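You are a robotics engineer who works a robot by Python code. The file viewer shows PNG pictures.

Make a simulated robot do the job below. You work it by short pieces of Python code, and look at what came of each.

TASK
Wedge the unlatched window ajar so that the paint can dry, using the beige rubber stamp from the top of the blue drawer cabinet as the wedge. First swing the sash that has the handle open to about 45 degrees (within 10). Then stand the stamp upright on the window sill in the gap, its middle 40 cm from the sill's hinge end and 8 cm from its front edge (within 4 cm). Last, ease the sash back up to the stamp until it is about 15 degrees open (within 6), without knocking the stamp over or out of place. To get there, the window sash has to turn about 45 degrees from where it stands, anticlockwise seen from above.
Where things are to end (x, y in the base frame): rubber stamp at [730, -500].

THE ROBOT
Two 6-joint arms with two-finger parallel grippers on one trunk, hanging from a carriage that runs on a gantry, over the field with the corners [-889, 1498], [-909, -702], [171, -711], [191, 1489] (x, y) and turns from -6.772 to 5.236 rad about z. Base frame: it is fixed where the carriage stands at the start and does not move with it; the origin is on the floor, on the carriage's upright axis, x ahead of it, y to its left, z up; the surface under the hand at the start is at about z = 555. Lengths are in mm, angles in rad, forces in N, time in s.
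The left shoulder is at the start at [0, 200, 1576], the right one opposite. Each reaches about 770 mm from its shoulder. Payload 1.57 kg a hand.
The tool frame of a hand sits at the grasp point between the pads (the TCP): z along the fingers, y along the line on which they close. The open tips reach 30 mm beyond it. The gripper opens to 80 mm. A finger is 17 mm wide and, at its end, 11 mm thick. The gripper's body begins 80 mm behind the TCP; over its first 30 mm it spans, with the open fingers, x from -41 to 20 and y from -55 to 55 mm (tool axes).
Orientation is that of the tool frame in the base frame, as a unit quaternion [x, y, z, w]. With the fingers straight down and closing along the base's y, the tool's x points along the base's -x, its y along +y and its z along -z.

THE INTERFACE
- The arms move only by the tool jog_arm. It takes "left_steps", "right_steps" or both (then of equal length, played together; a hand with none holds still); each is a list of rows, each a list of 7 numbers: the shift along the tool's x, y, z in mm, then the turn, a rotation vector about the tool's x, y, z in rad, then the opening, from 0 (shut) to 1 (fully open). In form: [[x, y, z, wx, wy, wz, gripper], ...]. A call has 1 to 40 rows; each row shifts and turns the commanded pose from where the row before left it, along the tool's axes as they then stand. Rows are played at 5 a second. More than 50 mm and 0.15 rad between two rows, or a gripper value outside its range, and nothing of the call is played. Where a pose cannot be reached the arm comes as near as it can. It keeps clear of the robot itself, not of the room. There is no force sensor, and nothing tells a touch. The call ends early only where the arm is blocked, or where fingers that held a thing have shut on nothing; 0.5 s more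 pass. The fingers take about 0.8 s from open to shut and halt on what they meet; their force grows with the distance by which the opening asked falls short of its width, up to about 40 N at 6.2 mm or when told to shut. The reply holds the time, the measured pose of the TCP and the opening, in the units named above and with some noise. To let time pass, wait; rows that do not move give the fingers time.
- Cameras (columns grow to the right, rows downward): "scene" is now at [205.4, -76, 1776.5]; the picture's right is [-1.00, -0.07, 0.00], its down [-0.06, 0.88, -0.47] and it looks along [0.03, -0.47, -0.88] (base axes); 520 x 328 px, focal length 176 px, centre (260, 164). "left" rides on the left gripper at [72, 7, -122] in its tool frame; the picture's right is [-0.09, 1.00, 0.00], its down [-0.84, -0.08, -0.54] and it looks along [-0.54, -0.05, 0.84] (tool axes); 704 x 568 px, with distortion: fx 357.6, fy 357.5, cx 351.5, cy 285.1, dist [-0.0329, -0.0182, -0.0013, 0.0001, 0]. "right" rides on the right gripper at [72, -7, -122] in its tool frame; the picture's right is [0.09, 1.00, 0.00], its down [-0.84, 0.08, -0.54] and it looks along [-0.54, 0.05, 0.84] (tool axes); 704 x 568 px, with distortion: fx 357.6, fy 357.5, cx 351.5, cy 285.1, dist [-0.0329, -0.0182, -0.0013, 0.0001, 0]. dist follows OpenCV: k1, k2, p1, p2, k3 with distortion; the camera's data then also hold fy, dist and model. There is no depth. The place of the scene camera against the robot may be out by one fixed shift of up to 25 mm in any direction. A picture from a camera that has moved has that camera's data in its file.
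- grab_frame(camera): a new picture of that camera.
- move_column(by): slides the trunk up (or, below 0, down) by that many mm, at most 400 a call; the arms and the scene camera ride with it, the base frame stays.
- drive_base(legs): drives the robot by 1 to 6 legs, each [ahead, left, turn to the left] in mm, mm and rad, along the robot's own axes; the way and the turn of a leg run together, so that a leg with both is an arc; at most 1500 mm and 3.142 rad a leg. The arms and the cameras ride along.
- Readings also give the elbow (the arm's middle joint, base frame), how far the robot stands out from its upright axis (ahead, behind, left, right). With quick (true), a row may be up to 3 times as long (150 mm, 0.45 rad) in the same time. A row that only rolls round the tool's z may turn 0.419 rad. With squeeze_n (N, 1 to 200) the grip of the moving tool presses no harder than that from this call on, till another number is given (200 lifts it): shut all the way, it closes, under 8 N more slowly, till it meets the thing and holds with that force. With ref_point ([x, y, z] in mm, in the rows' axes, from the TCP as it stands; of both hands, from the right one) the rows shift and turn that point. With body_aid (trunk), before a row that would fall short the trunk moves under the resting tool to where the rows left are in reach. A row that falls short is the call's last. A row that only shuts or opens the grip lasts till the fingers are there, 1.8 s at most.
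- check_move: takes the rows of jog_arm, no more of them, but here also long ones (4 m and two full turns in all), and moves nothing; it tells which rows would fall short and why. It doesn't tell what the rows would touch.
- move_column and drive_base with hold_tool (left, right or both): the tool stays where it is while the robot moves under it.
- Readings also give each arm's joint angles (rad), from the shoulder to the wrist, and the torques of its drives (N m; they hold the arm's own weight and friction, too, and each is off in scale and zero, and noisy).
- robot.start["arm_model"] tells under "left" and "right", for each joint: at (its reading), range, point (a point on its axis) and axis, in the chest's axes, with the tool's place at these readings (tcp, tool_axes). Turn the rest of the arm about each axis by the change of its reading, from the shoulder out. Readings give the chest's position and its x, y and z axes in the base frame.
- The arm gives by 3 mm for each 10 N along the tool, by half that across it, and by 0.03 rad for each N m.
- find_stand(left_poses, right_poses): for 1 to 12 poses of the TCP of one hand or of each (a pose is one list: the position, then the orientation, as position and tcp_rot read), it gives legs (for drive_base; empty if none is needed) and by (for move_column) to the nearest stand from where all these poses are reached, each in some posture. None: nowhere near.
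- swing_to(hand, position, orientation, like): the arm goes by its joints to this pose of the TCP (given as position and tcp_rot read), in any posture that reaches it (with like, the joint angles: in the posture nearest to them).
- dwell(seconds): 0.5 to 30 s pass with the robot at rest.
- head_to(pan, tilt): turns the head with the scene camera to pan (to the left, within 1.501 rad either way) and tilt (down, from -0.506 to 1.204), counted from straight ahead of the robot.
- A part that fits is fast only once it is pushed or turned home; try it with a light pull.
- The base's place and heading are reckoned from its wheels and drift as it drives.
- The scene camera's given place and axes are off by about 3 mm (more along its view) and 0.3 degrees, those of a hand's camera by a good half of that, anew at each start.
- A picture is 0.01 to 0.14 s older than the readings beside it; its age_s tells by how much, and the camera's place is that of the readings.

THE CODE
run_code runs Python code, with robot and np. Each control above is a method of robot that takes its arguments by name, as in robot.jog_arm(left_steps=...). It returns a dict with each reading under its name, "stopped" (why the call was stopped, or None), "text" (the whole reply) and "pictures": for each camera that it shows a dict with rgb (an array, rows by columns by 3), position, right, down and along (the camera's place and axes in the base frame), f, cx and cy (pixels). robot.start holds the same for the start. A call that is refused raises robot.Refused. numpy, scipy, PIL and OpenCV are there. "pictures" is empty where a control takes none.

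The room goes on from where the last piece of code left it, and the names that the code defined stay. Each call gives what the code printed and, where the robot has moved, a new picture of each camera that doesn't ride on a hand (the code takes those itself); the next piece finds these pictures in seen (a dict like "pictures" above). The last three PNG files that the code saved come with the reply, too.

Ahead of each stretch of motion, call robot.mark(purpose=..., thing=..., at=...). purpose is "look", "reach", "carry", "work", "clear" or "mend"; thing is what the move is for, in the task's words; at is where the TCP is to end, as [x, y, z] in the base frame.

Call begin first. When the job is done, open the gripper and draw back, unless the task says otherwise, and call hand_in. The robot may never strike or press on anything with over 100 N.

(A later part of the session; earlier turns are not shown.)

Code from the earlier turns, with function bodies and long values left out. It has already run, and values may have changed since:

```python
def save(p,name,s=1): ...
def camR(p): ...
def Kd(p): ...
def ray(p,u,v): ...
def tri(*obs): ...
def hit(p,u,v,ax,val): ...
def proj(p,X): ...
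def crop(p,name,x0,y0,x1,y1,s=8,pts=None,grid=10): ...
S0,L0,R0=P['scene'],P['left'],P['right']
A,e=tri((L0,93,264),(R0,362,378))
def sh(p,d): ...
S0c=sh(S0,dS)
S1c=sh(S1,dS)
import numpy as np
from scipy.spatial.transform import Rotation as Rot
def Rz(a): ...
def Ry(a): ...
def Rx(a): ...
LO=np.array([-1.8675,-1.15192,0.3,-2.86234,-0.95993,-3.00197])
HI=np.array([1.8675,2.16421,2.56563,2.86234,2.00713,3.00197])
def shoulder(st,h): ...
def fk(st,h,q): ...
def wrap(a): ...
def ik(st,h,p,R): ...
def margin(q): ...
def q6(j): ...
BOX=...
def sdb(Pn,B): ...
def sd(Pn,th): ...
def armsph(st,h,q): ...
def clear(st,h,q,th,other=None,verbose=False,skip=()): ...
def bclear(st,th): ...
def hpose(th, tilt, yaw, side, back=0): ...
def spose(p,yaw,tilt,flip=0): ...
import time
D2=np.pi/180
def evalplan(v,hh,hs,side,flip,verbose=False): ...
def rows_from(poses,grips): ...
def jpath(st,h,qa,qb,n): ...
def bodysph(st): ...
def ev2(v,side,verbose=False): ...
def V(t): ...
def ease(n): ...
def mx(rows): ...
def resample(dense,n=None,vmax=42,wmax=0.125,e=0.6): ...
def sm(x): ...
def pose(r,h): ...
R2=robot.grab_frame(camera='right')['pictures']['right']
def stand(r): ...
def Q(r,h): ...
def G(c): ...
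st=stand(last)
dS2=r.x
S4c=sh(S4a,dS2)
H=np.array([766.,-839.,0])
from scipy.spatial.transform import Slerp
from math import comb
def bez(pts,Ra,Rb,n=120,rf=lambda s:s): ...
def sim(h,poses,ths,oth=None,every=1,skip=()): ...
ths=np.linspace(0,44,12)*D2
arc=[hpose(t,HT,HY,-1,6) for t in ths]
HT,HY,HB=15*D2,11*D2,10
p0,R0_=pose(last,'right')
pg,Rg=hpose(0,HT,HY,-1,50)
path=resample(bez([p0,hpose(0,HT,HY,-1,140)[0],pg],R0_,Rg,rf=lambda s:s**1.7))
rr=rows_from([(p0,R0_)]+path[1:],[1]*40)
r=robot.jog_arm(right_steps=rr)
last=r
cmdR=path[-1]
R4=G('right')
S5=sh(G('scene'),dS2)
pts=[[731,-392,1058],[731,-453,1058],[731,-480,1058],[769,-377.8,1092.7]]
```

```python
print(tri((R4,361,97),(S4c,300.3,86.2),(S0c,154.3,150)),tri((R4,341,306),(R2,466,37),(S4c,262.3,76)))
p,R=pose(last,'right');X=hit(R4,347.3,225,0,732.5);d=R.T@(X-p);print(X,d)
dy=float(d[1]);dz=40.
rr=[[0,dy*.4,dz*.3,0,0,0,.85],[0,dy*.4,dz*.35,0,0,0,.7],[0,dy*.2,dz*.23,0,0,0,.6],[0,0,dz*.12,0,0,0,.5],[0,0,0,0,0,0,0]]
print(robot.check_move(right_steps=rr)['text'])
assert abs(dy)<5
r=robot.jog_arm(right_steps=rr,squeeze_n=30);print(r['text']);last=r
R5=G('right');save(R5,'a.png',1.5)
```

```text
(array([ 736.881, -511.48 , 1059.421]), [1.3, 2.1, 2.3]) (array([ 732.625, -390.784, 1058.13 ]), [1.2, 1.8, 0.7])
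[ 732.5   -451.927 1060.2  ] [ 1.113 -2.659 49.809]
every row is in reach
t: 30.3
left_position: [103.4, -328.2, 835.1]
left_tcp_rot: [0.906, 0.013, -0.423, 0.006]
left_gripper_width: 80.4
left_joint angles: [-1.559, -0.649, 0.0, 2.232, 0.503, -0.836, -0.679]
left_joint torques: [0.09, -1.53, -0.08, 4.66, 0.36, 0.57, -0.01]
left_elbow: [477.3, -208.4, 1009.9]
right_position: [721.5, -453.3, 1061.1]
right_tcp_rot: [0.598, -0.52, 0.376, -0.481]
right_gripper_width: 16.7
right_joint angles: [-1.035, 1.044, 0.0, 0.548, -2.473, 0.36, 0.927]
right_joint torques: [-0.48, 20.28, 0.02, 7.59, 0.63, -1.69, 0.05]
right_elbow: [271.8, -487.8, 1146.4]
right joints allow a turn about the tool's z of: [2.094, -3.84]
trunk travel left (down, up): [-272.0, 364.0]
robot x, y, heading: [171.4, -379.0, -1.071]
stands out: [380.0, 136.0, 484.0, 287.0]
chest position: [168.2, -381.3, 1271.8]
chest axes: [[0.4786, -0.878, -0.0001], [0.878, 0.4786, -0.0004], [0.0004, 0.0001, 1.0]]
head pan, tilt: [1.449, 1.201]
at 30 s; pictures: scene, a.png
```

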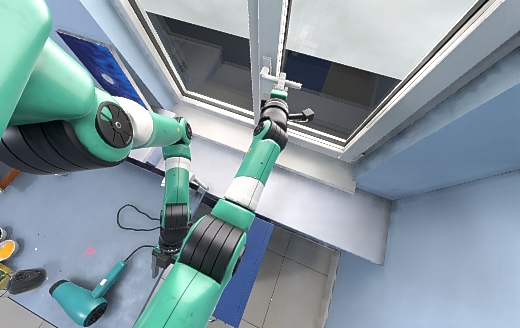

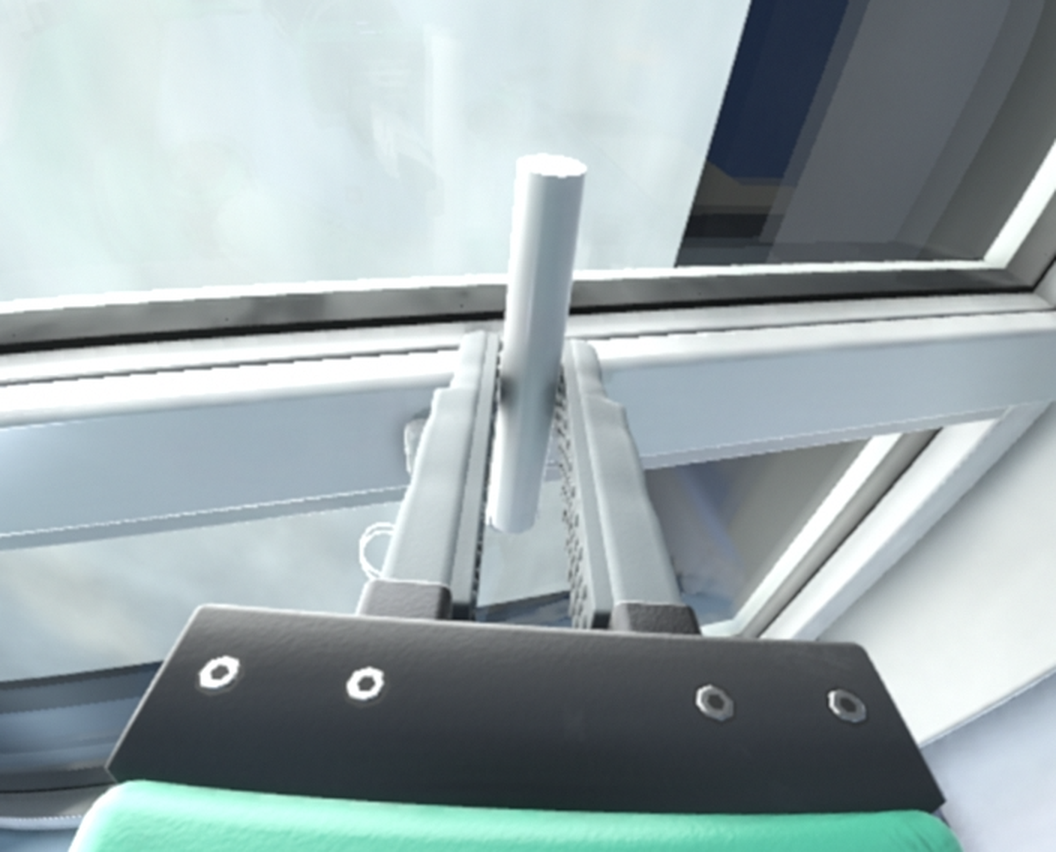

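```python
def jac(st,h,q):
    o=fk(st,h,q);JE=[];JW=[];JT=[];JR=[]
    for i in range(6):
        d=np.zeros(6);d[i]=1e-5;a=fk(st,h,q+d)
        JE.append((a[1]-o[1])*100);JW.append((a[2]-o[2])*100);JT.append((a[3]-o[3])*100);JR.append(Rot.from_matrix(a[4]@o[4].T).as_rotvec()/1e-5)
    return map(np.array,(JE,JW,JT,JR))
def greg(h,q):
    JE,JW,JT,JR=jac(st,h,q);return np.c_[JE[:,2],JW[:,2],JT[:,2]]
dat=[([0.565,0.792,0,0.168,0,-0.96,-0.565],[0.66,11.7,0,2.68,0.1,-0.05,0]),([0.812,0.496,0,0.824,-1.646,1.199,-0.134],[0.64,10.34,0.31,3.81,1.05,0.22,-0.06]),([-1.03,0.021,0,1.529,-1.894,0.466,0.351],[0.35,6.43,0.16,5.16,0.47,-0.43,-0.01]),([-1.03,0.494,0,2.349,-2.698,1.464,1.513],[0.56,9.67,-0.04,3.21,0.23,-0.96,0]),([-1.019,0.815,0,1.066,-2.735,0.616,1.222],[0.92,13.46,0.16,4.75,0.37,-1.01,-0.03])]
Am=np.vstack([np.c_[greg('right',q6(a)),np.eye(6)] for a,b in dat]);bm=np.concatenate([q6(b) for a,b in dat]);gR=np.linalg.lstsq(Am,bm,rcond=None)[0];print(gR,np.abs(Am@gR-bm).max())
def wrench(r,h='right',g=None):
    g=gR if g is None else g
    q=Q(r,h);JE,JW,JT,JR=jac(stand(r),h,q);t=q6(r[h+'_joint torques'])-np.c_[greg(h,q),np.eye(6)]@g
    Aa=np.vstack([np.c_[JT,JR],np.diag([.005]*3+[.3]*3)]);return np.linalg.lstsq(Aa,np.r_[t,np.zeros(6)],rcond=None)[0].round(1),t.round(2)
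print(wrench(last))
pG,RG=pose(last,'right');RGRIP=R5
def arcpose(t): return H+Rz(t)@(pG-H),Rz(t)@RG
def prof(a,b,n):
    w=np.minimum(1,np.minimum(np.arange(n)+1,n-np.arange(n))/4);return a+(b-a)*np.r_[0,np.cumsum(w)]/w.sum()
rr=rows_from([arcpose(t) for t in prof(0,18*D2,12)],[0]*40);print(mx(rr),robot.check_move(right_steps=rr)['text'])
robot.mark(purpose="work",thing="window sash",at=[float(x) for x in arcpose(44*D2)[0]])
r=robot.jog_arm(right_steps=rr);print(r['text']);last=r
print(arcpose(18*D2)[0],wrench(last))
R6=G('right');save(R6,'a.png',1.5);S6=sh(G('scene'),dS2);save(S6,'b.png',3)
```

```text
[23.14   6.353  5.229  0.626  1.338  0.975  0.051  0.01  -0.02 ] 0.4244091187454728
(array([ 8.5,  1.6,  5.6, -0. ,  0.4,  0.2]), array([-1.11,  5.43,  2.78,  0.32, -0.83,  0.07]))
(np.float64(13.6), np.float64(0.035)) every row is in reach
t: 33.3
left_position: [103.4, -329.2, 834.1]
left_tcp_rot: [0.906, 0.013, -0.423, 0.006]
left_gripper_width: 80.4
left_joint angles: [-1.559, -0.649, 0.0, 2.231, 0.504, -0.834, -0.679]
left_joint torques: [0.18, -1.39, -0.04, 4.52, 0.35, 0.56, -0.01]
left_elbow: [477.3, -208.4, 1009.9]
right_position: [606.2, -488.0, 1061.9]
right_tcp_rot: [0.672, -0.423, 0.298, -0.53]
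right_gripper_width: 16.7
right_joint angles: [-0.806, 0.648, 0.0, 1.361, -2.244, 1.023, 0.796]
right_joint torques: [-1.53, 15.27, -0.17, 7.42, 2.19, -0.99, -0.13]
right_elbow: [194.8, -528.8, 1049.9]
right joints allow a turn about the tool's z of: [2.094, -3.665]
trunk travel left (down, up): [-272.0, 364.0]
robot x, y, heading: [171.4, -379.0, -1.071]
stands out: [400.0, 136.0, 413.0, 289.0]
chest position: [168.6, -381.6, 1271.9]
chest axes: [[0.4786, -0.878, 0.0004], [0.878, 0.4786, -0.0002], [0.0, 0.0004, 1.0]]
head pan, tilt: [1.449, 1.201]
[ 604.49  -485.929 1061.1  ] (array([-4.8,  3.9,  7.2, -0.1, -0.1, -0.2]), array([-2.16,  3.21,  3.  ,  1.43, -0.23, -0.11]))
at 33 s; pictures: scene, a.png, b.png
```

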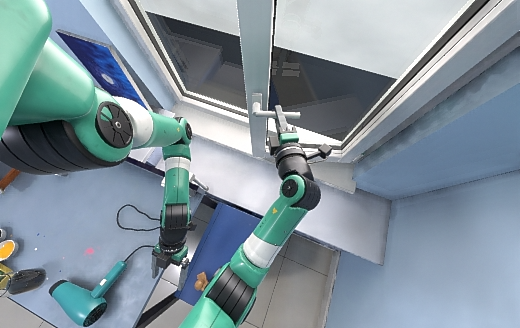

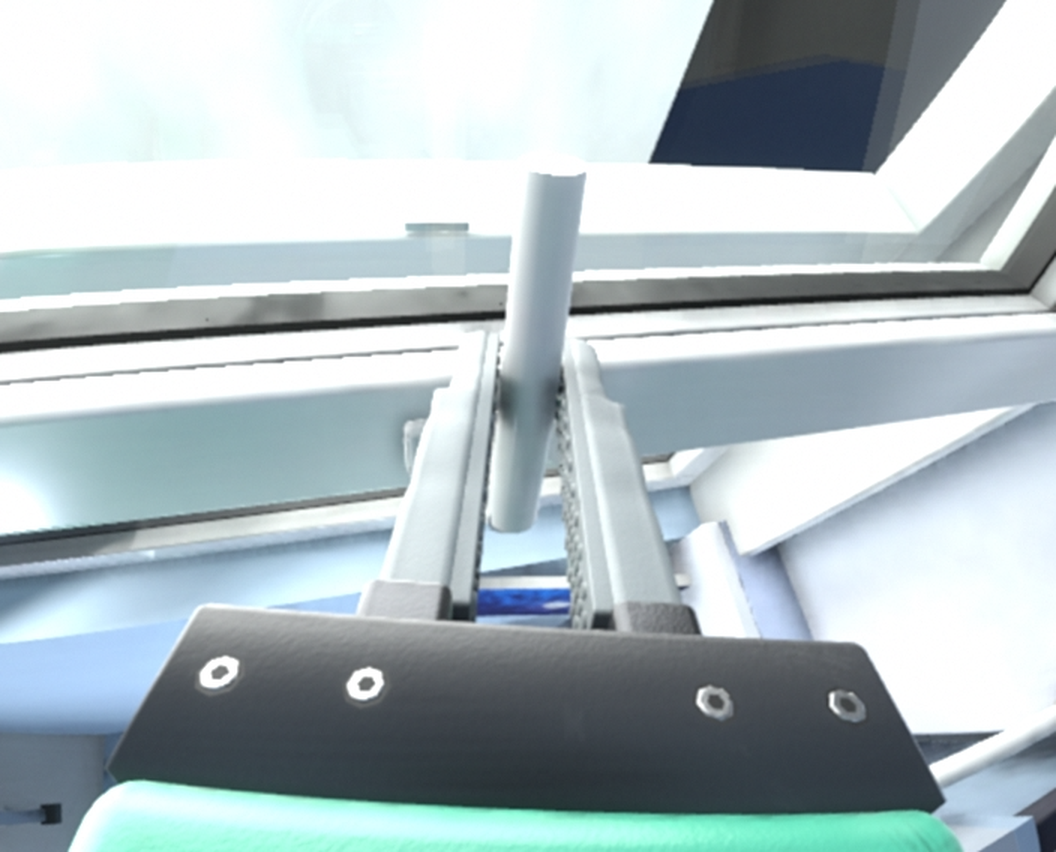

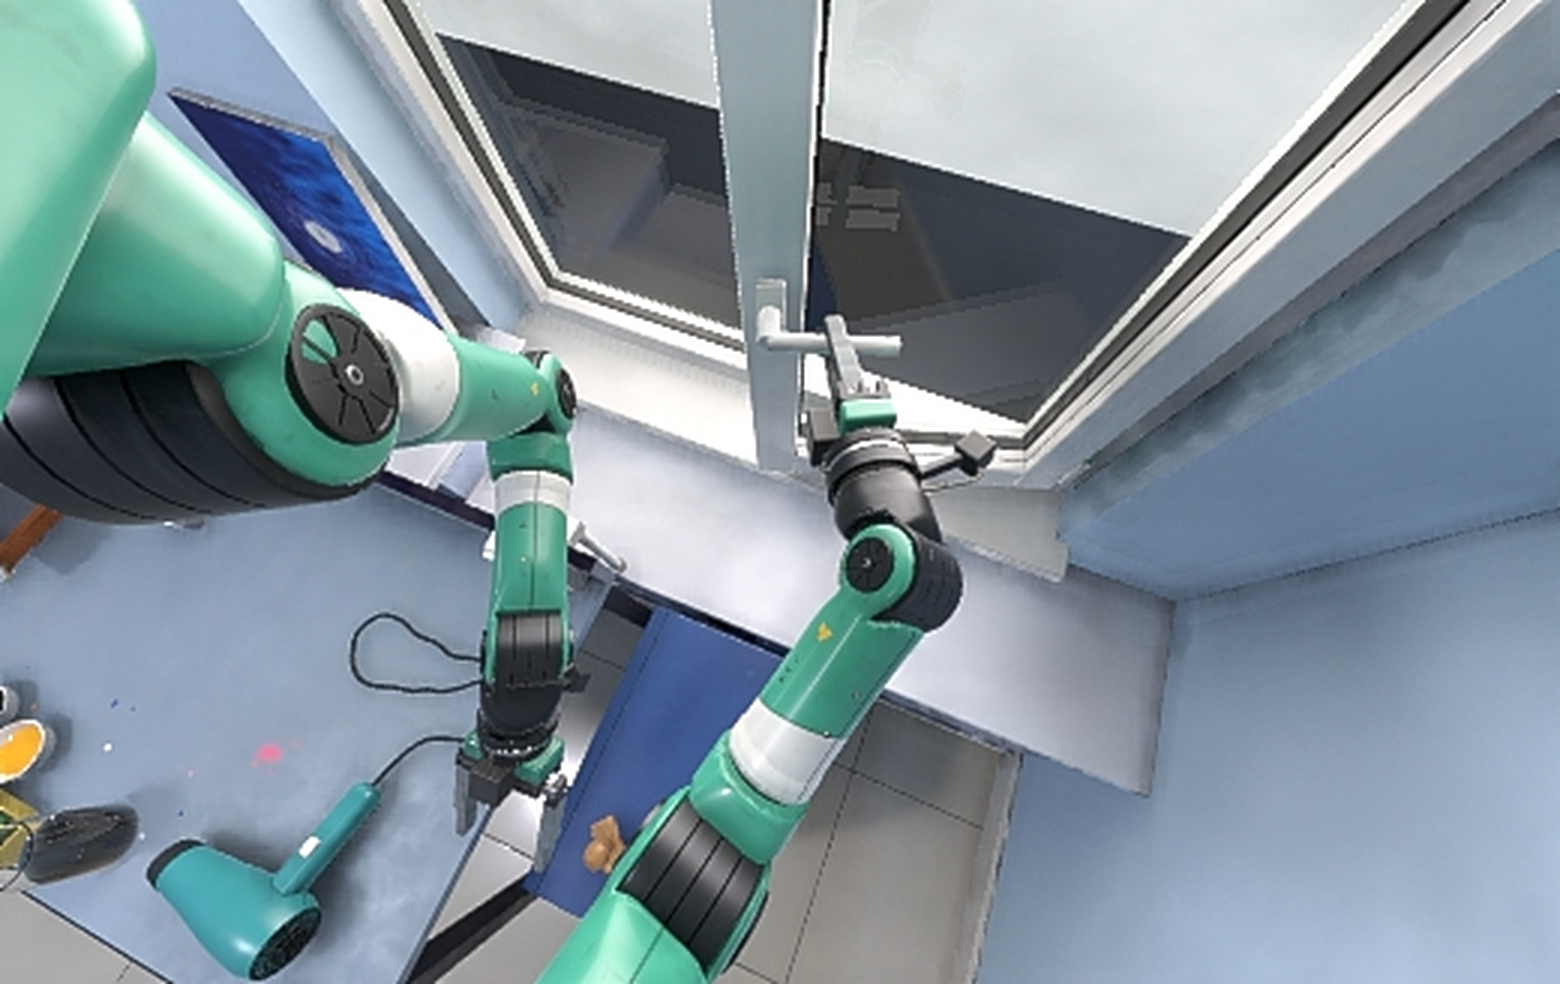

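```python
TH=44.5*D2
rr=rows_from([arcpose(t) for t in prof(18*D2,TH,14)],[0]*40);print(mx(rr),robot.check_move(right_steps=rr)['text'])
r=robot.jog_arm(right_steps=rr);print(r['text']);last=r
def sashang(r):
    a=pG-H;b=np.array(r['right_position'])-H;return (np.arctan2(b[1],b[0])-np.arctan2(a[1],a[0]))/D2,np.hypot(*b[:2])-np.hypot(*a[:2])
print(arcpose(TH)[0],wrench(last),sashang(last))
R7=G('right');save(R7,'a.png',1.5);S7=sh(G('scene'),dS2);save(S7,'b.png',3)
```

```text
(np.float64(16.3), np.float64(0.042)) every row is in reach
t: 36.5
left_position: [105.0, -328.3, 835.8]
left_tcp_rot: [0.906, 0.012, -0.423, 0.005]
left_gripper_width: 80.4
left_joint angles: [-1.559, -0.649, 0.0, 2.232, 0.503, -0.834, -0.679]
left_joint torques: [0.28, -1.31, 0.05, 4.51, 0.42, 0.5, -0.07]
left_elbow: [477.3, -208.4, 1009.9]
right_position: [467.2, -597.1, 1062.0]
right_tcp_rot: [0.752, -0.259, 0.17, -0.582]
right_gripper_width: 16.7
right_joint angles: [-0.363, 0.728, 0.0, 1.21, -1.789, 1.751, 0.382]
right_joint torques: [-1.48, 15.16, 0.01, 6.0, 4.21, 1.42, -0.05]
right_elbow: [167.0, -625.5, 1064.7]
right joints allow a turn about the tool's z of: [2.618, -3.316]
trunk travel left (down, up): [-272.0, 364.0]
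robot x, y, heading: [171.4, -379.0, -1.071]
stands out: [485.0, 135.0, 414.0, 281.0]
chest position: [169.6, -381.4, 1272.1]
chest axes: [[0.4786, -0.878, 0.001], [0.878, 0.4786, 0.0004], [-0.0008, 0.0007, 1.0]]
head pan, tilt: [1.449, 1.201]
[ 463.92 -595.09 1061.1 ] (array([-8.2,  5.6, 12.5, -0.2,  0.3,  0.4]), array([-2.11,  3.38,  2.45,  3.1 ,  1.78, -0.03])) (np.float64(44.425970327333076), np.float64(-3.8147803471108546))
at 36 s; pictures: scene, a.png, b.png
```

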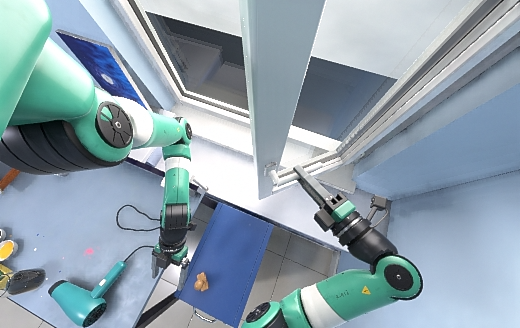

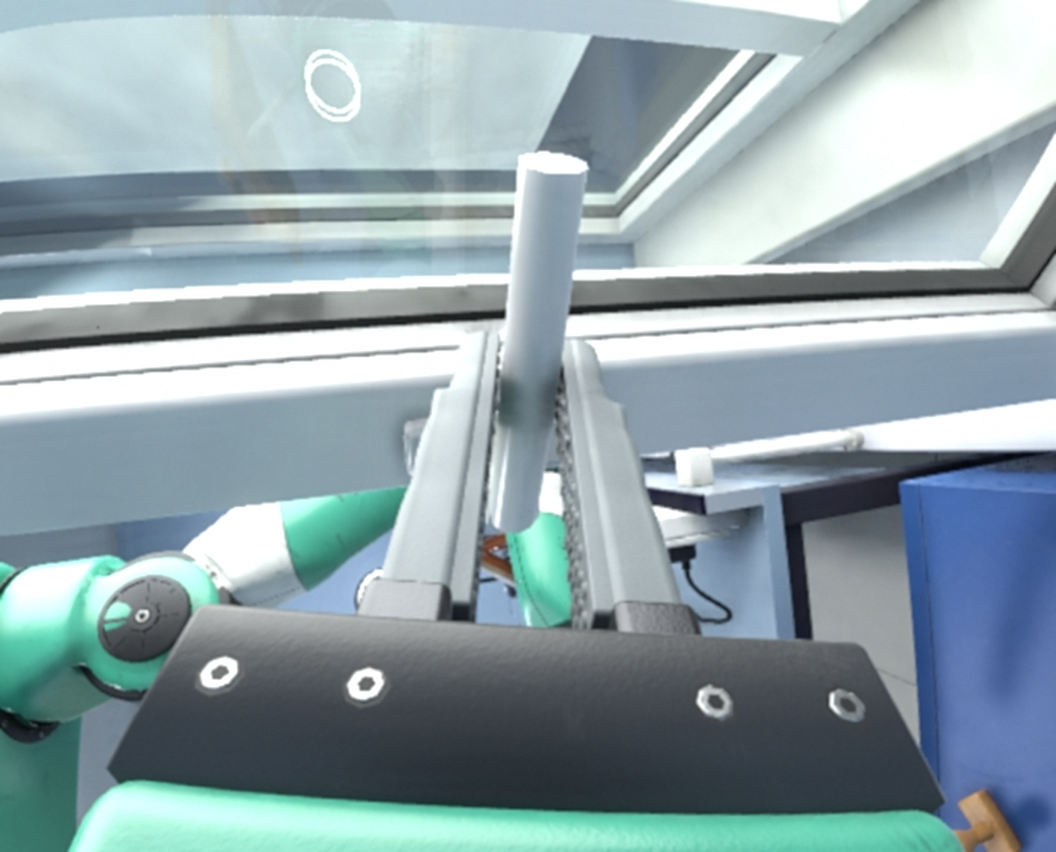

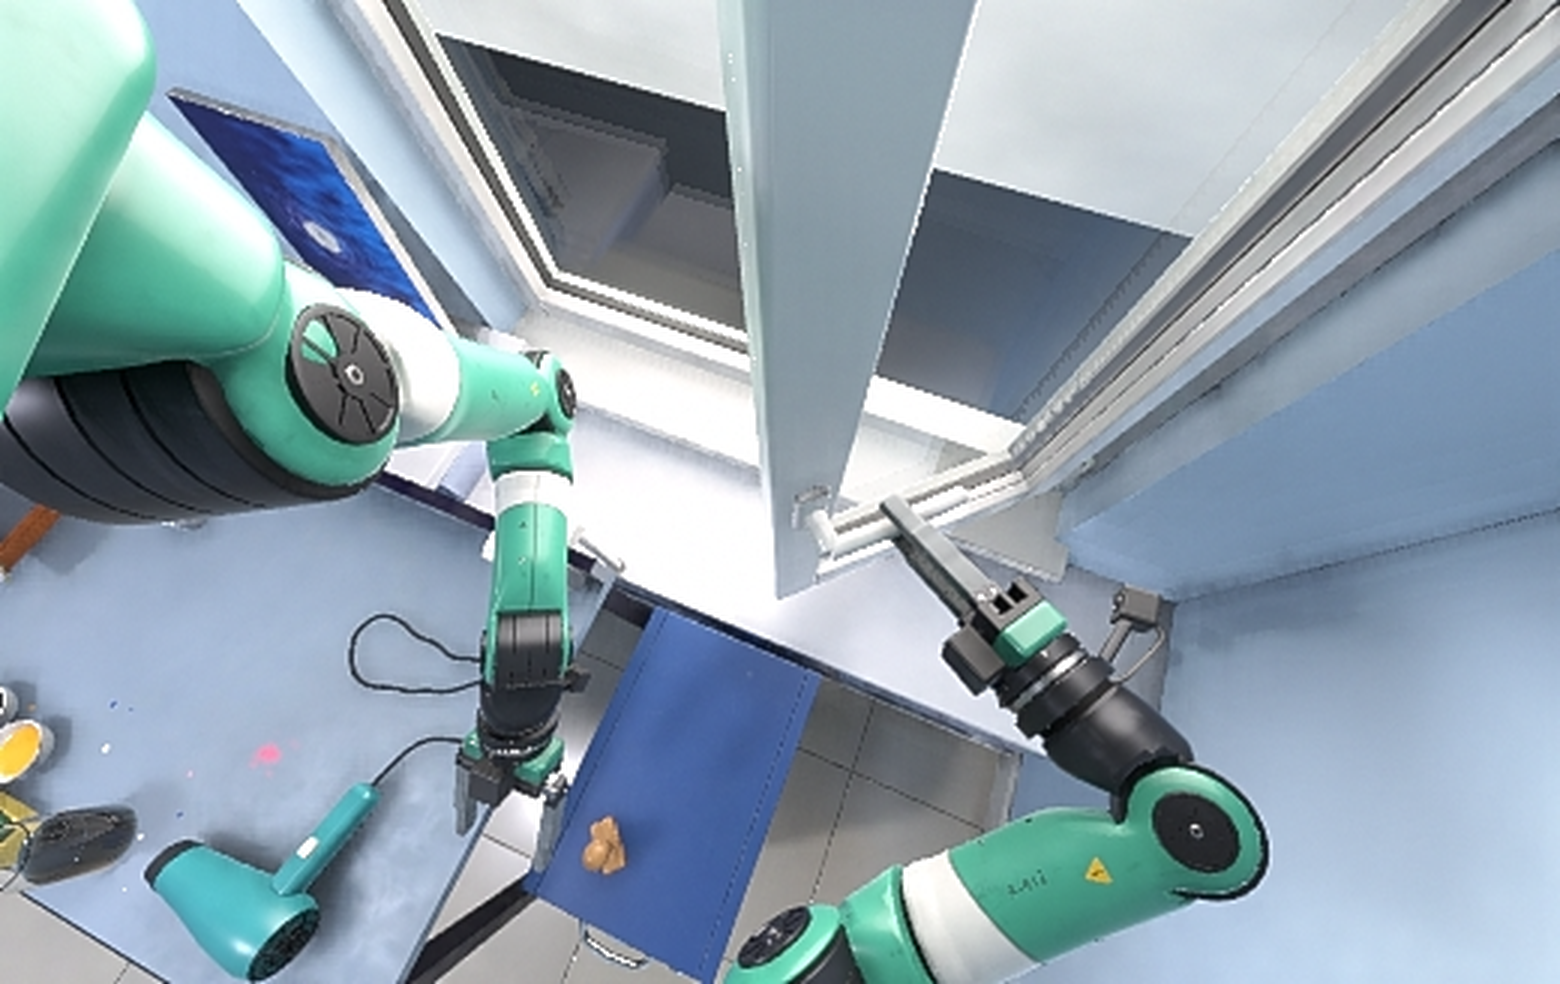

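```python
L4p=G('left')
crop(S7,'a.png',185,262,220,300,24,grid=5)
crop(R7,'b.png',610,510,704,568,10)
crop(L4p,'c.png',410,0,510,50,10)
print('sash corner',hit(S7,259.7,199,2,660),H+Rz(TH)@(A-H))
print('knob',tri((L4p,460,2),(S0c,284.8,203.3),(S1c,340.3,319.3),(S7,199,285.3)))
print('backboard',tri((R7,428,326),(R0,510,219)), hit(S7,199,193,2,820))
```

```text
sash corner [ 451.871 -494.897  660.   ] [ 437.694 -493.545  662.345]
knob (array([  61.509, -405.283,  674.943]), [2.8, 2.2, 4.2, 3.6])
backboard (array([ 386.394, -290.61 ,  873.695]), [19.0, 19.0]) [ 364.306 -290.79   820.   ]
at 36 s; pictures: a.png, b.png, c.png
```

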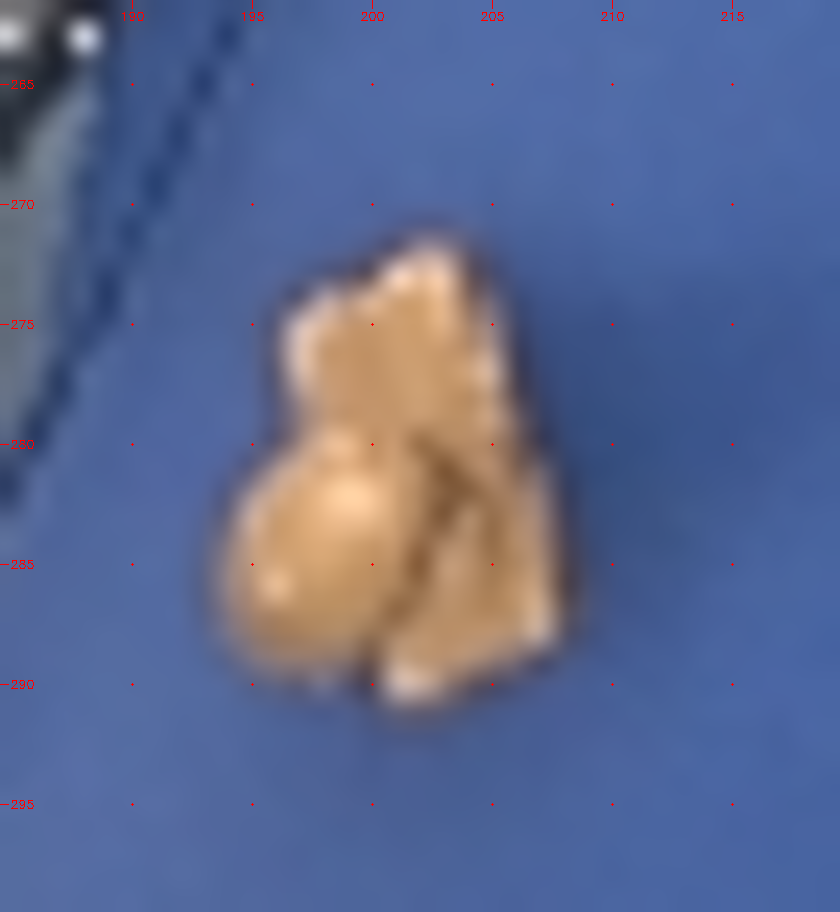

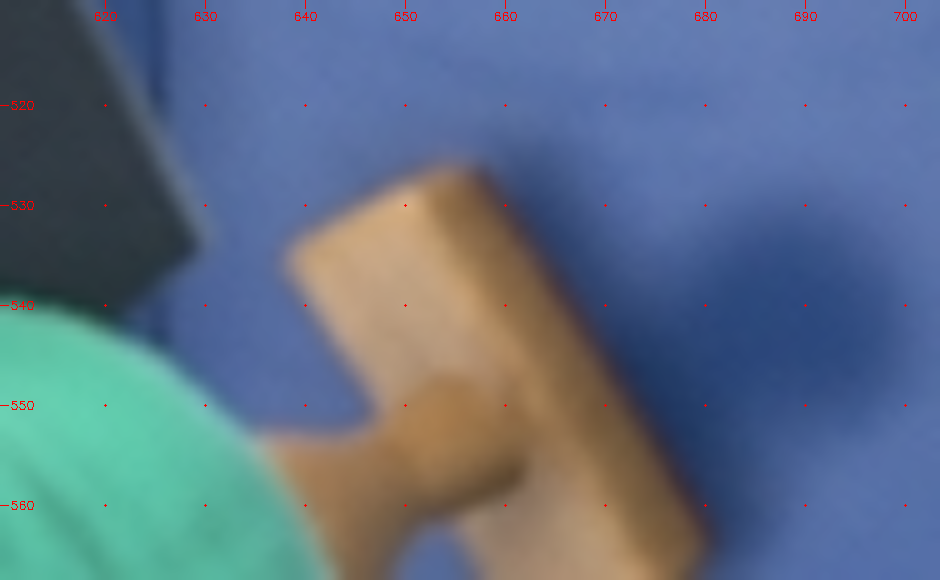

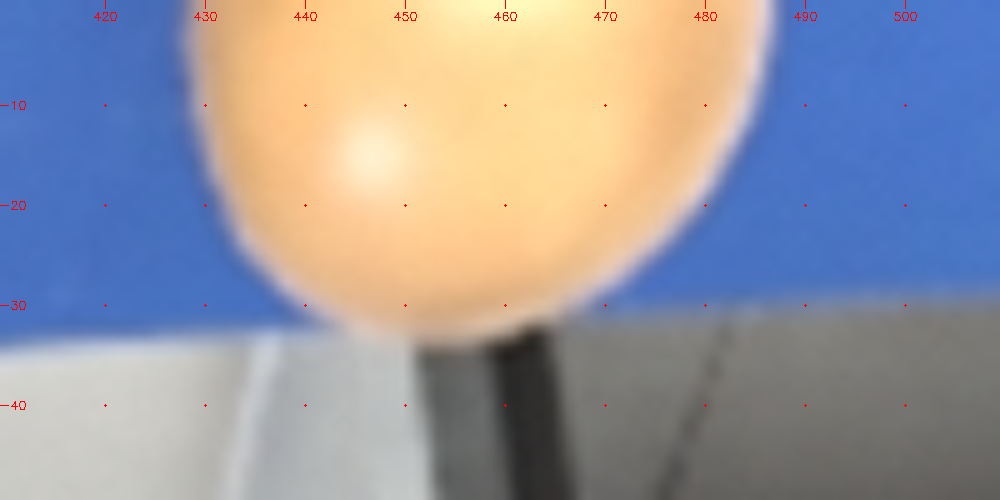

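```python
st=stand(last);oth=armsph(st,'right',Q(last,'right'))
KN=np.array([60,-405,674.])
for tl in (38,42,46):
    for y in (-160,-170,-178):
        R=spose(KN,y*D2,tl*D2)[1];q=ik(st,'left',KN-8*R[:,2],R)[0];q2=ik(st,'left',KN-8*R[:,2]+[0,0,60],R)[0]
        print('pick',tl,y,q.round(2),round(margin(q),2),round(margin(q2),2),clear(st,'left',q,TH,oth,True))
    for y in (-35,-45,-55):
        R=spose(KN,y*D2,tl*D2)[1];T=np.array([738,-497,680])-8*R[:,2];q=ik(st,'left',T,R)[0];q2=ik(st,'left',T+[0,0,40],R)[0]
        print('place',tl,y,q.round(2),round(margin(q),2),round(margin(q2),2),clear(st,'left',q,TH,oth,True,('sill','botframe')))
```

```text
pick 38 -160 [-1.63 -0.25  1.47  0.1  -0.56 -0.16] 0.23 0.15 (58, 7, 'socket', 194, 239)
pick 38 -170 [-1.49 -0.23  1.45  0.42 -0.64 -0.67] 0.32 0.08 (64, 6, 'socket', 194, 224)
pick 38 -178 [-1.39 -0.2   1.43  0.57 -0.75 -0.97] 0.21 -0.02 (66, 6, 'socket', 194, 210)
place 38 -35 [ 0.63  0.22  0.96  0.21 -0.53 -0.32] 0.43 0.21 (44, 7, 'sash', 190, 239)
place 38 -45 [ 0.71  0.26  0.91  0.47 -0.6  -0.74] 0.36 0.16 (57, 6, 'sash', 189, 239)
place 38 -55 [ 0.78  0.32  0.81  0.65 -0.68 -1.09] 0.28 0.08 (49, 10, 'mullion', 188, 239)
pick 42 -160 [-1.63 -0.27  1.43  0.15 -0.44 -0.21] 0.24 0.24 (49, 7, 'socket', 194, 239)
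pick 42 -170 [-1.46 -0.25  1.42  0.57 -0.56 -0.83] 0.4 0.18 (57, 7, 'socket', 194, 234)
pick 42 -178 [-1.35 -0.21  1.39  0.72 -0.7  -1.14] 0.26 0.05 (63, 6, 'socket', 194, 219)
place 42 -35 [ 0.64  0.2   0.94  0.29 -0.43 -0.4 ] 0.53 0.32 (44, 7, 'sash', 191, 239)
place 42 -45 [ 0.73  0.24  0.89  0.61 -0.52 -0.89] 0.44 0.24 (62, 6, 'sash', 190, 239)
place 42 -55 [ 0.8   0.31  0.77  0.8  -0.64 -1.25] 0.32 0.14 (49, 10, 'mullion', 188, 239)
pick 46 -160 [-1.62 -0.28  1.39  0.25 -0.31 -0.31] 0.25 0.25 (42, 7, 'socket', 194, 239)
pick 46 -170 [-1.43 -0.26  1.37  0.77 -0.49 -1.05] 0.44 0.27 (49, 7, 'socket', 194, 239)
pick 46 -178 [-1.3  -0.22  1.34  0.89 -0.67 -1.33] 0.29 0.11 (59, 6, 'socket', 194, 229)
place 46 -35 [ 0.65  0.18  0.91  0.44 -0.32 -0.55] 0.61 0.42 (46, 7, 'sash', 191, 239)
place 46 -45 [ 0.75  0.22  0.85  0.82 -0.45 -1.1 ] 0.51 0.32 (64, 10, 'mullion', 190, 239)
place 46 -55 [ 0.83  0.31  0.71  0.99 -0.6  -1.45] 0.36 0.19 (50, 10, 'mullion', 188, 239)
at 36 s; pictures: none, as the robot has not moved
```

```python
print('backboard',tri((R7,469,328),(R0,510,219)),tri((R7,472,342),(R0,517,196)))
from scipy.optimize import minimize
TL=42*D2
Rp=spose(KN,-172*D2,TL)[1];qp=ik(st,'left',KN-8*Rp[:,2]+[0,0,25],Rp)[0]
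Rq=spose(KN,-45*D2,TL)[1];PL=np.array([738,-497,680.]);qq=ik(st,'left',PL-8*Rq[:,2]+[-15,15,45],Rq)[0]
def qbez(C,n):
    k=len(C)-1;s=np.linspace(0,1,n)[:,None];return sum(comb(k,i)*s**i*(1-s)**(k-i)*C[i] for i in range(k+1))
def cost(x,qa,qb,verbose=False):
    C=np.vstack([qa,x.reshape(-1,6),qb]);qs=qbez(C,22);c=0;prev=None
    for i,q in enumerate(qs):
        S,E,W,T,R=fk(st,'left',q);Pn,rr_=armsph(st,'left',q)
        d=(sd(Pn,TH)-rr_[:,None]);d[10:,[1,4,6]]+=35
        K=T+8*R[:,2];ds=sd(np.array([K,K-[0,0,45]]),TH)-np.array([[35],[40]]);ds[:,[1,4,5,6]]+=50
        c+=np.sum(np.maximum(0,58-d)**2)*.3+np.sum(np.maximum(0,55-ds)**2)*.3
        c+=np.sum(np.maximum(0,.15-(q-LO))**2+np.maximum(0,.15-(HI-q))**2)*2e4+max(0,q[4]+.3)**2*1e4
        up=R@Rp[2];tilt=np.arccos(np.clip(up[2],-1,1));c+=tilt**2*400
        if prev is not None: c+=np.sum((T-prev)**2)/100
        prev=T
        if verbose: print(T.round(),q.round(2),round(tilt/D2),clear(st,'left',q,TH,oth,True),ds.min().round())
    return c+np.sum(np.diff(qs,axis=0)**2)*150
x0=np.array([qp+(qq-qp)*s+np.array([0,-.6,.5,0,0,0]) for s in (.25,.5,.75)]).ravel()
t=time.time();o=minimize(cost,x0,args=(qp,qq),method='L-BFGS-B',options=dict(maxiter=120));print(o.fun,time.time()-t);cost(o.x,qp,qq,True);xc=o.x
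```

```text
backboard (array([ 389.152, -270.556,  812.306]), [0.8, 0.8]) (array([ 368.088, -269.959,  809.627]), [0.7, 0.7])
4686.480042022117 18.216319799423218
[  65. -404.  705.] [-1.43 -0.28  1.56  0.54 -0.68 -0.82] 0 (65, 7, 'socket', 194, 214) 42.0
[ 120. -444.  715.] [-1.18 -0.37  1.69  0.51 -0.75 -0.78] 2 (65, 7, 'socket', 192, 207) 52.0
[ 140. -452.  728.] [-1.09 -0.43  1.78  0.5  -0.8  -0.79] 2 (68, 7, 'socket', 191, 205) 65.0
[ 136. -444.  742.] [-1.11 -0.45  1.84  0.51 -0.81 -0.82] 1 (73, 7, 'socket', 191, 201) 80.0
[ 117. -425.  755.] [-1.21 -0.46  1.89  0.52 -0.81 -0.85] 3 (76, 7, 'socket', 191, 202) 93.0
[  96. -398.  766.] [-1.34 -0.47  1.91  0.53 -0.8  -0.87] 5 (79, 7, 'socket', 191, 207) 103.0
[  78. -367.  773.] [-1.48 -0.46  1.93  0.53 -0.79 -0.85] 6 (80, 7, 'socket', 191, 213) 111.0
[  68. -339.  776.] [-1.61 -0.47  1.93  0.51 -0.77 -0.8 ] 6 (81, 7, 'socket', 191, 222) 101.0
[  67. -321.  775.] [-1.69 -0.47  1.94  0.47 -0.76 -0.7 ] 5 (81, 7, 'socket', 191, 231) 83.0
[  74. -318.  770.] [-1.72 -0.49  1.94  0.42 -0.75 -0.56] 4 (81, 7, 'socket', 190, 236) 79.0
[  89. -332.  762.] [-1.69 -0.51  1.94  0.35 -0.75 -0.38] 6 (78, 8, 'socket', 190, 238) 93.0
[ 114. -361.  751.] [-1.59 -0.54  1.94  0.27 -0.75 -0.16] 10 (72, 13, 'socket', 189, 238) 88.0
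[ 154. -398.  739.] [-1.42 -0.57  1.94  0.18 -0.76  0.08] 15 (61, 13, 'socket', 188, 231) 75.0
[ 211. -431.  727.] [-1.18 -0.6   1.94  0.08 -0.78  0.32] 19 (53, 13, 'socket', 187, 232) 63.0
[ 279. -449.  716.] [-0.89 -0.63  1.93 -0.01 -0.8   0.56] 22 (51, 13, 'socket', 185, 239) 52.0
[ 350. -443.  706.] [-0.57 -0.64  1.92 -0.09 -0.82  0.75] 23 (50, 13, 'backboard', 183, 239) 42.0
[ 409. -419.  697.] [-0.22 -0.64  1.89 -0.15 -0.85  0.89] 24 (46, 13, 'backboard', 182, 239) 26.0
[ 454. -388.  687.] [ 0.12 -0.61  1.84 -0.17 -0.87  0.92] 24 (34, 12, 'backboard', 182, 239) 23.0
[ 491. -367.  676.] [ 0.43 -0.53  1.77 -0.13 -0.87  0.82] 24 (30, 11, 'sash', 183, 239) 42.0
[ 541. -365.  668.] [ 0.66 -0.4   1.66 -0.03 -0.86  0.55] 24 (38, 11, 'sash', 188, 239) 65.0
[ 619. -392.  677.] [ 0.79 -0.21  1.51  0.16 -0.83  0.06] 18 (56, 7, 'socket', 192, 239) 38.0
[ 719. -478.  731.] [ 0.76  0.07  1.32  0.45 -0.77 -0.7 ] 0 (67, 7, 'sash', 193, 239) 70.0
at 36 s; pictures: none, as the robot has not moved
```

```python
from scipy.interpolate import BSpline
BOX[8]=[[365,-272,0],[391,900,815]];BOX[9]=[[325,-255,730],[420,-135,830]]
def qbez(C,n):
    m=len(C);t=np.r_[[0]*3,np.linspace(0,1,m-2),[1]*3];return BSpline(t,C,3)(np.linspace(0,1,n))
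x0=np.array([(-1.35,-0.55,2.0,0.45,-0.75,-0.7),(-0.7,-1.0,2.35,0.1,-0.65,-0.2),(0.45,-1.0,2.35,0.1,-0.65,-0.1),(0.78,-0.5,2.0,0.3,-0.75,-0.45)]).ravel()
t=time.time();o=minimize(cost,x0,args=(qp,qq),method='L-BFGS-B',bounds=[(a-.4,a+.4) for a in x0],options=dict(maxiter=150));print(o.fun,time.time()-t);cost(o.x,qp,qq,True);xc=o.x
```

```text
892.0157121335969 29.907185554504395
[  65. -404.  705.] [-1.43 -0.28  1.56  0.54 -0.68 -0.82] 0 (73, 7, 'socket', 194, 214) 42.0
[  98. -415.  718.] [-1.34 -0.38  1.7   0.48 -0.73 -0.76] 1 (73, 7, 'socket', 193, 214) 55.0
[ 124. -423.  736.] [-1.26 -0.46  1.83  0.44 -0.76 -0.71] 1 (79, 7, 'socket', 191, 214) 73.0
[ 146. -432.  758.] [-1.18 -0.53  1.95  0.41 -0.78 -0.65] 1 (90, 7, 'socket', 189, 206) 95.0
[ 167. -440.  780.] [-1.1  -0.6   2.06  0.38 -0.8  -0.6 ] 1 (86, 13, 'socket', 187, 199) 117.0
[ 189. -449.  801.] [-1.   -0.66  2.16  0.36 -0.81 -0.54] 2 (79, 13, 'socket', 184, 193) 138.0
[ 215. -456.  819.] [-0.89 -0.72  2.25  0.34 -0.81 -0.47] 3 (73, 13, 'socket', 181, 193) 156.0
[ 248. -460.  832.] [-0.76 -0.78  2.32  0.31 -0.81 -0.4 ] 3 (68, 13, 'socket', 177, 203) 149.0
[ 285. -457.  838.] [-0.59 -0.85  2.37  0.28 -0.81 -0.32] 4 (62, 13, 'socket', 173, 209) 111.0
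[ 323. -446.  840.] [-0.4  -0.91  2.41  0.24 -0.81 -0.23] 5 (56, 13, 'socket', 168, 221) 77.0
[ 357. -428.  839.] [-0.19 -0.96  2.43  0.19 -0.81 -0.15] 7 (51, 13, 'socket', 163, 236) 55.0
[ 384. -406.  836.] [ 0.02 -1.    2.44  0.15 -0.81 -0.07] 9 (50, 13, 'socket', 158, 239) 50.0
[ 406. -385.  834.] [ 0.22 -1.02  2.44  0.12 -0.81 -0.  ] 10 (50, 13, 'socket', 154, 239) 50.0
[ 426. -367.  832.] [ 0.41 -1.02  2.44  0.09 -0.81  0.05] 10 (50, 13, 'socket', 153, 239) 50.0
[ 449. -355.  833.] [ 0.57 -0.99  2.43  0.07 -0.81  0.08] 9 (52, 13, 'socket', 154, 228) 51.0
[ 479. -349.  837.] [ 0.7  -0.94  2.42  0.06 -0.81  0.09] 7 (54, 13, 'socket', 158, 219) 53.0
[ 516. -347.  842.] [ 0.79 -0.84  2.4   0.07 -0.81  0.06] 6 (55, 13, 'socket', 164, 218) 63.0
[ 558. -349.  841.] [ 0.85 -0.72  2.33  0.1  -0.81 -0.  ] 7 (51, 13, 'socket', 172, 225) 84.0
[ 604. -360.  832.] [ 0.88 -0.57  2.21  0.15 -0.81 -0.11] 7 (58, 11, 'sash', 180, 233) 109.0
[ 652. -383.  810.] [ 0.87 -0.38  2.01  0.22 -0.8  -0.25] 7 (75, 11, 'sash', 188, 239) 100.0
[ 695. -423.  776.] [ 0.83 -0.17  1.72  0.32 -0.79 -0.45] 5 (82, 8, 'sash', 193, 239) 65.0
[ 719. -478.  731.] [ 0.76  0.07  1.32  0.45 -0.77 -0.7 ] 0 (67, 7, 'sash', 193, 239) 70.0
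at 36 s; pictures: none, as the robot has not moved
```

```python
p0,R0_=pose(last,'left');z=Rp[:,2]
path=resample(bez([p0,KN-105*z,KN-58*z],R0_,Rp),vmax=32)
sim('left',path,TH)
rl=rows_from(path,[1]*40);print(mx(rl),robot.check_move(left_steps=rl)['text'])
robot.mark(purpose="reach",thing="rubber stamp",at=[float(x) for x in KN-8*z])
r=robot.jog_arm(left_steps=rl);print(r['text']);last=r;print(path[-1][0])
L5p=G('left');S8=sh(G('scene'),dS2)
crop(L5p,'a.png',0,0,704,568,2,pts=proj(L5p,[KN,KN-[0,0,62]]),grid=40)
crop(L5p,'b.png',260,90,450,280,6,grid=10)
```

```text
0 [ 105. -328.  836.] [-1.55 -0.65  2.24  0.51 -0.84 -0.69] 0.12 (79, 13, 'socket', 185, 222)
1 [ 107. -333.  830.] [-1.5  -0.65  2.21  0.55 -0.85 -0.75] 0.11 (79, 13, 'socket', 185, 221)
2 [ 110. -342.  818.] [-1.41 -0.63  2.16  0.61 -0.88 -0.85] 0.08 (79, 13, 'socket', 186, 220)
3 [ 113. -356.  800.] [-1.31 -0.6   2.09  0.67 -0.91 -0.98] 0.05 (84, 13, 'socket', 187, 219)
4 [ 116. -371.  778.] [-1.22 -0.55  1.99  0.7  -0.92 -1.06] 0.04 (93, 13, 'socket', 188, 218)
5 [ 115. -384.  756.] [-1.19 -0.5   1.88  0.7  -0.9  -1.1 ] 0.06 (83, 7, 'socket', 190, 216)
6 [ 110. -394.  736.] [-1.22 -0.44  1.79  0.67 -0.85 -1.06] 0.11 (76, 7, 'socket', 191, 216)
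7 [ 103. -398.  723.] [-1.27 -0.41  1.72  0.63 -0.79 -1.  ] 0.17 (72, 7, 'socket', 192, 217)
8 [  98. -400.  717.] [-1.31 -0.39  1.69  0.6  -0.77 -0.95] 0.19 (71, 7, 'socket', 192, 217)
(np.float64(26.6), np.float64(0.035)) every row is in reach
t: 39.4
left_position: [97.3, -398.7, 716.0]
left_tcp_rot: [0.931, 0.065, -0.358, 0.025]
left_gripper_width: 80.4
left_joint angles: [-1.325, -0.384, 0.0, 1.682, 0.592, -0.749, -0.932]
left_joint torques: [-0.17, 0.8, -0.09, 4.17, 0.27, 0.47, 0.0]
left_elbow: [406.5, -228.6, 981.2]
right_position: [467.2, -597.1, 1062.0]
right_tcp_rot: [0.752, -0.259, 0.17, -0.582]
right_gripper_width: 16.7
right_joint angles: [-0.363, 0.728, 0.0, 1.21, -1.789, 1.751, 0.382]
right_joint torques: [-1.38, 14.85, -0.22, 6.14, 4.18, 1.31, 0.01]
right_elbow: [167.0, -625.5, 1064.7]
left joints allow a turn about the tool's z of: [2.094, -3.84]
trunk travel left (down, up): [-272.0, 364.0]
robot x, y, heading: [171.5, -379.0, -1.071]
stands out: [486.0, 94.0, 344.0, 281.0]
chest position: [169.6, -381.4, 1272.1]
chest axes: [[0.4786, -0.878, 0.001], [0.878, 0.4786, 0.0004], [-0.0008, 0.0007, 1.0]]
head pan, tilt: [1.449, 1.201]
[  98.432 -399.599  717.102]
at 39 s; pictures: scene, a.png, b.png
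```

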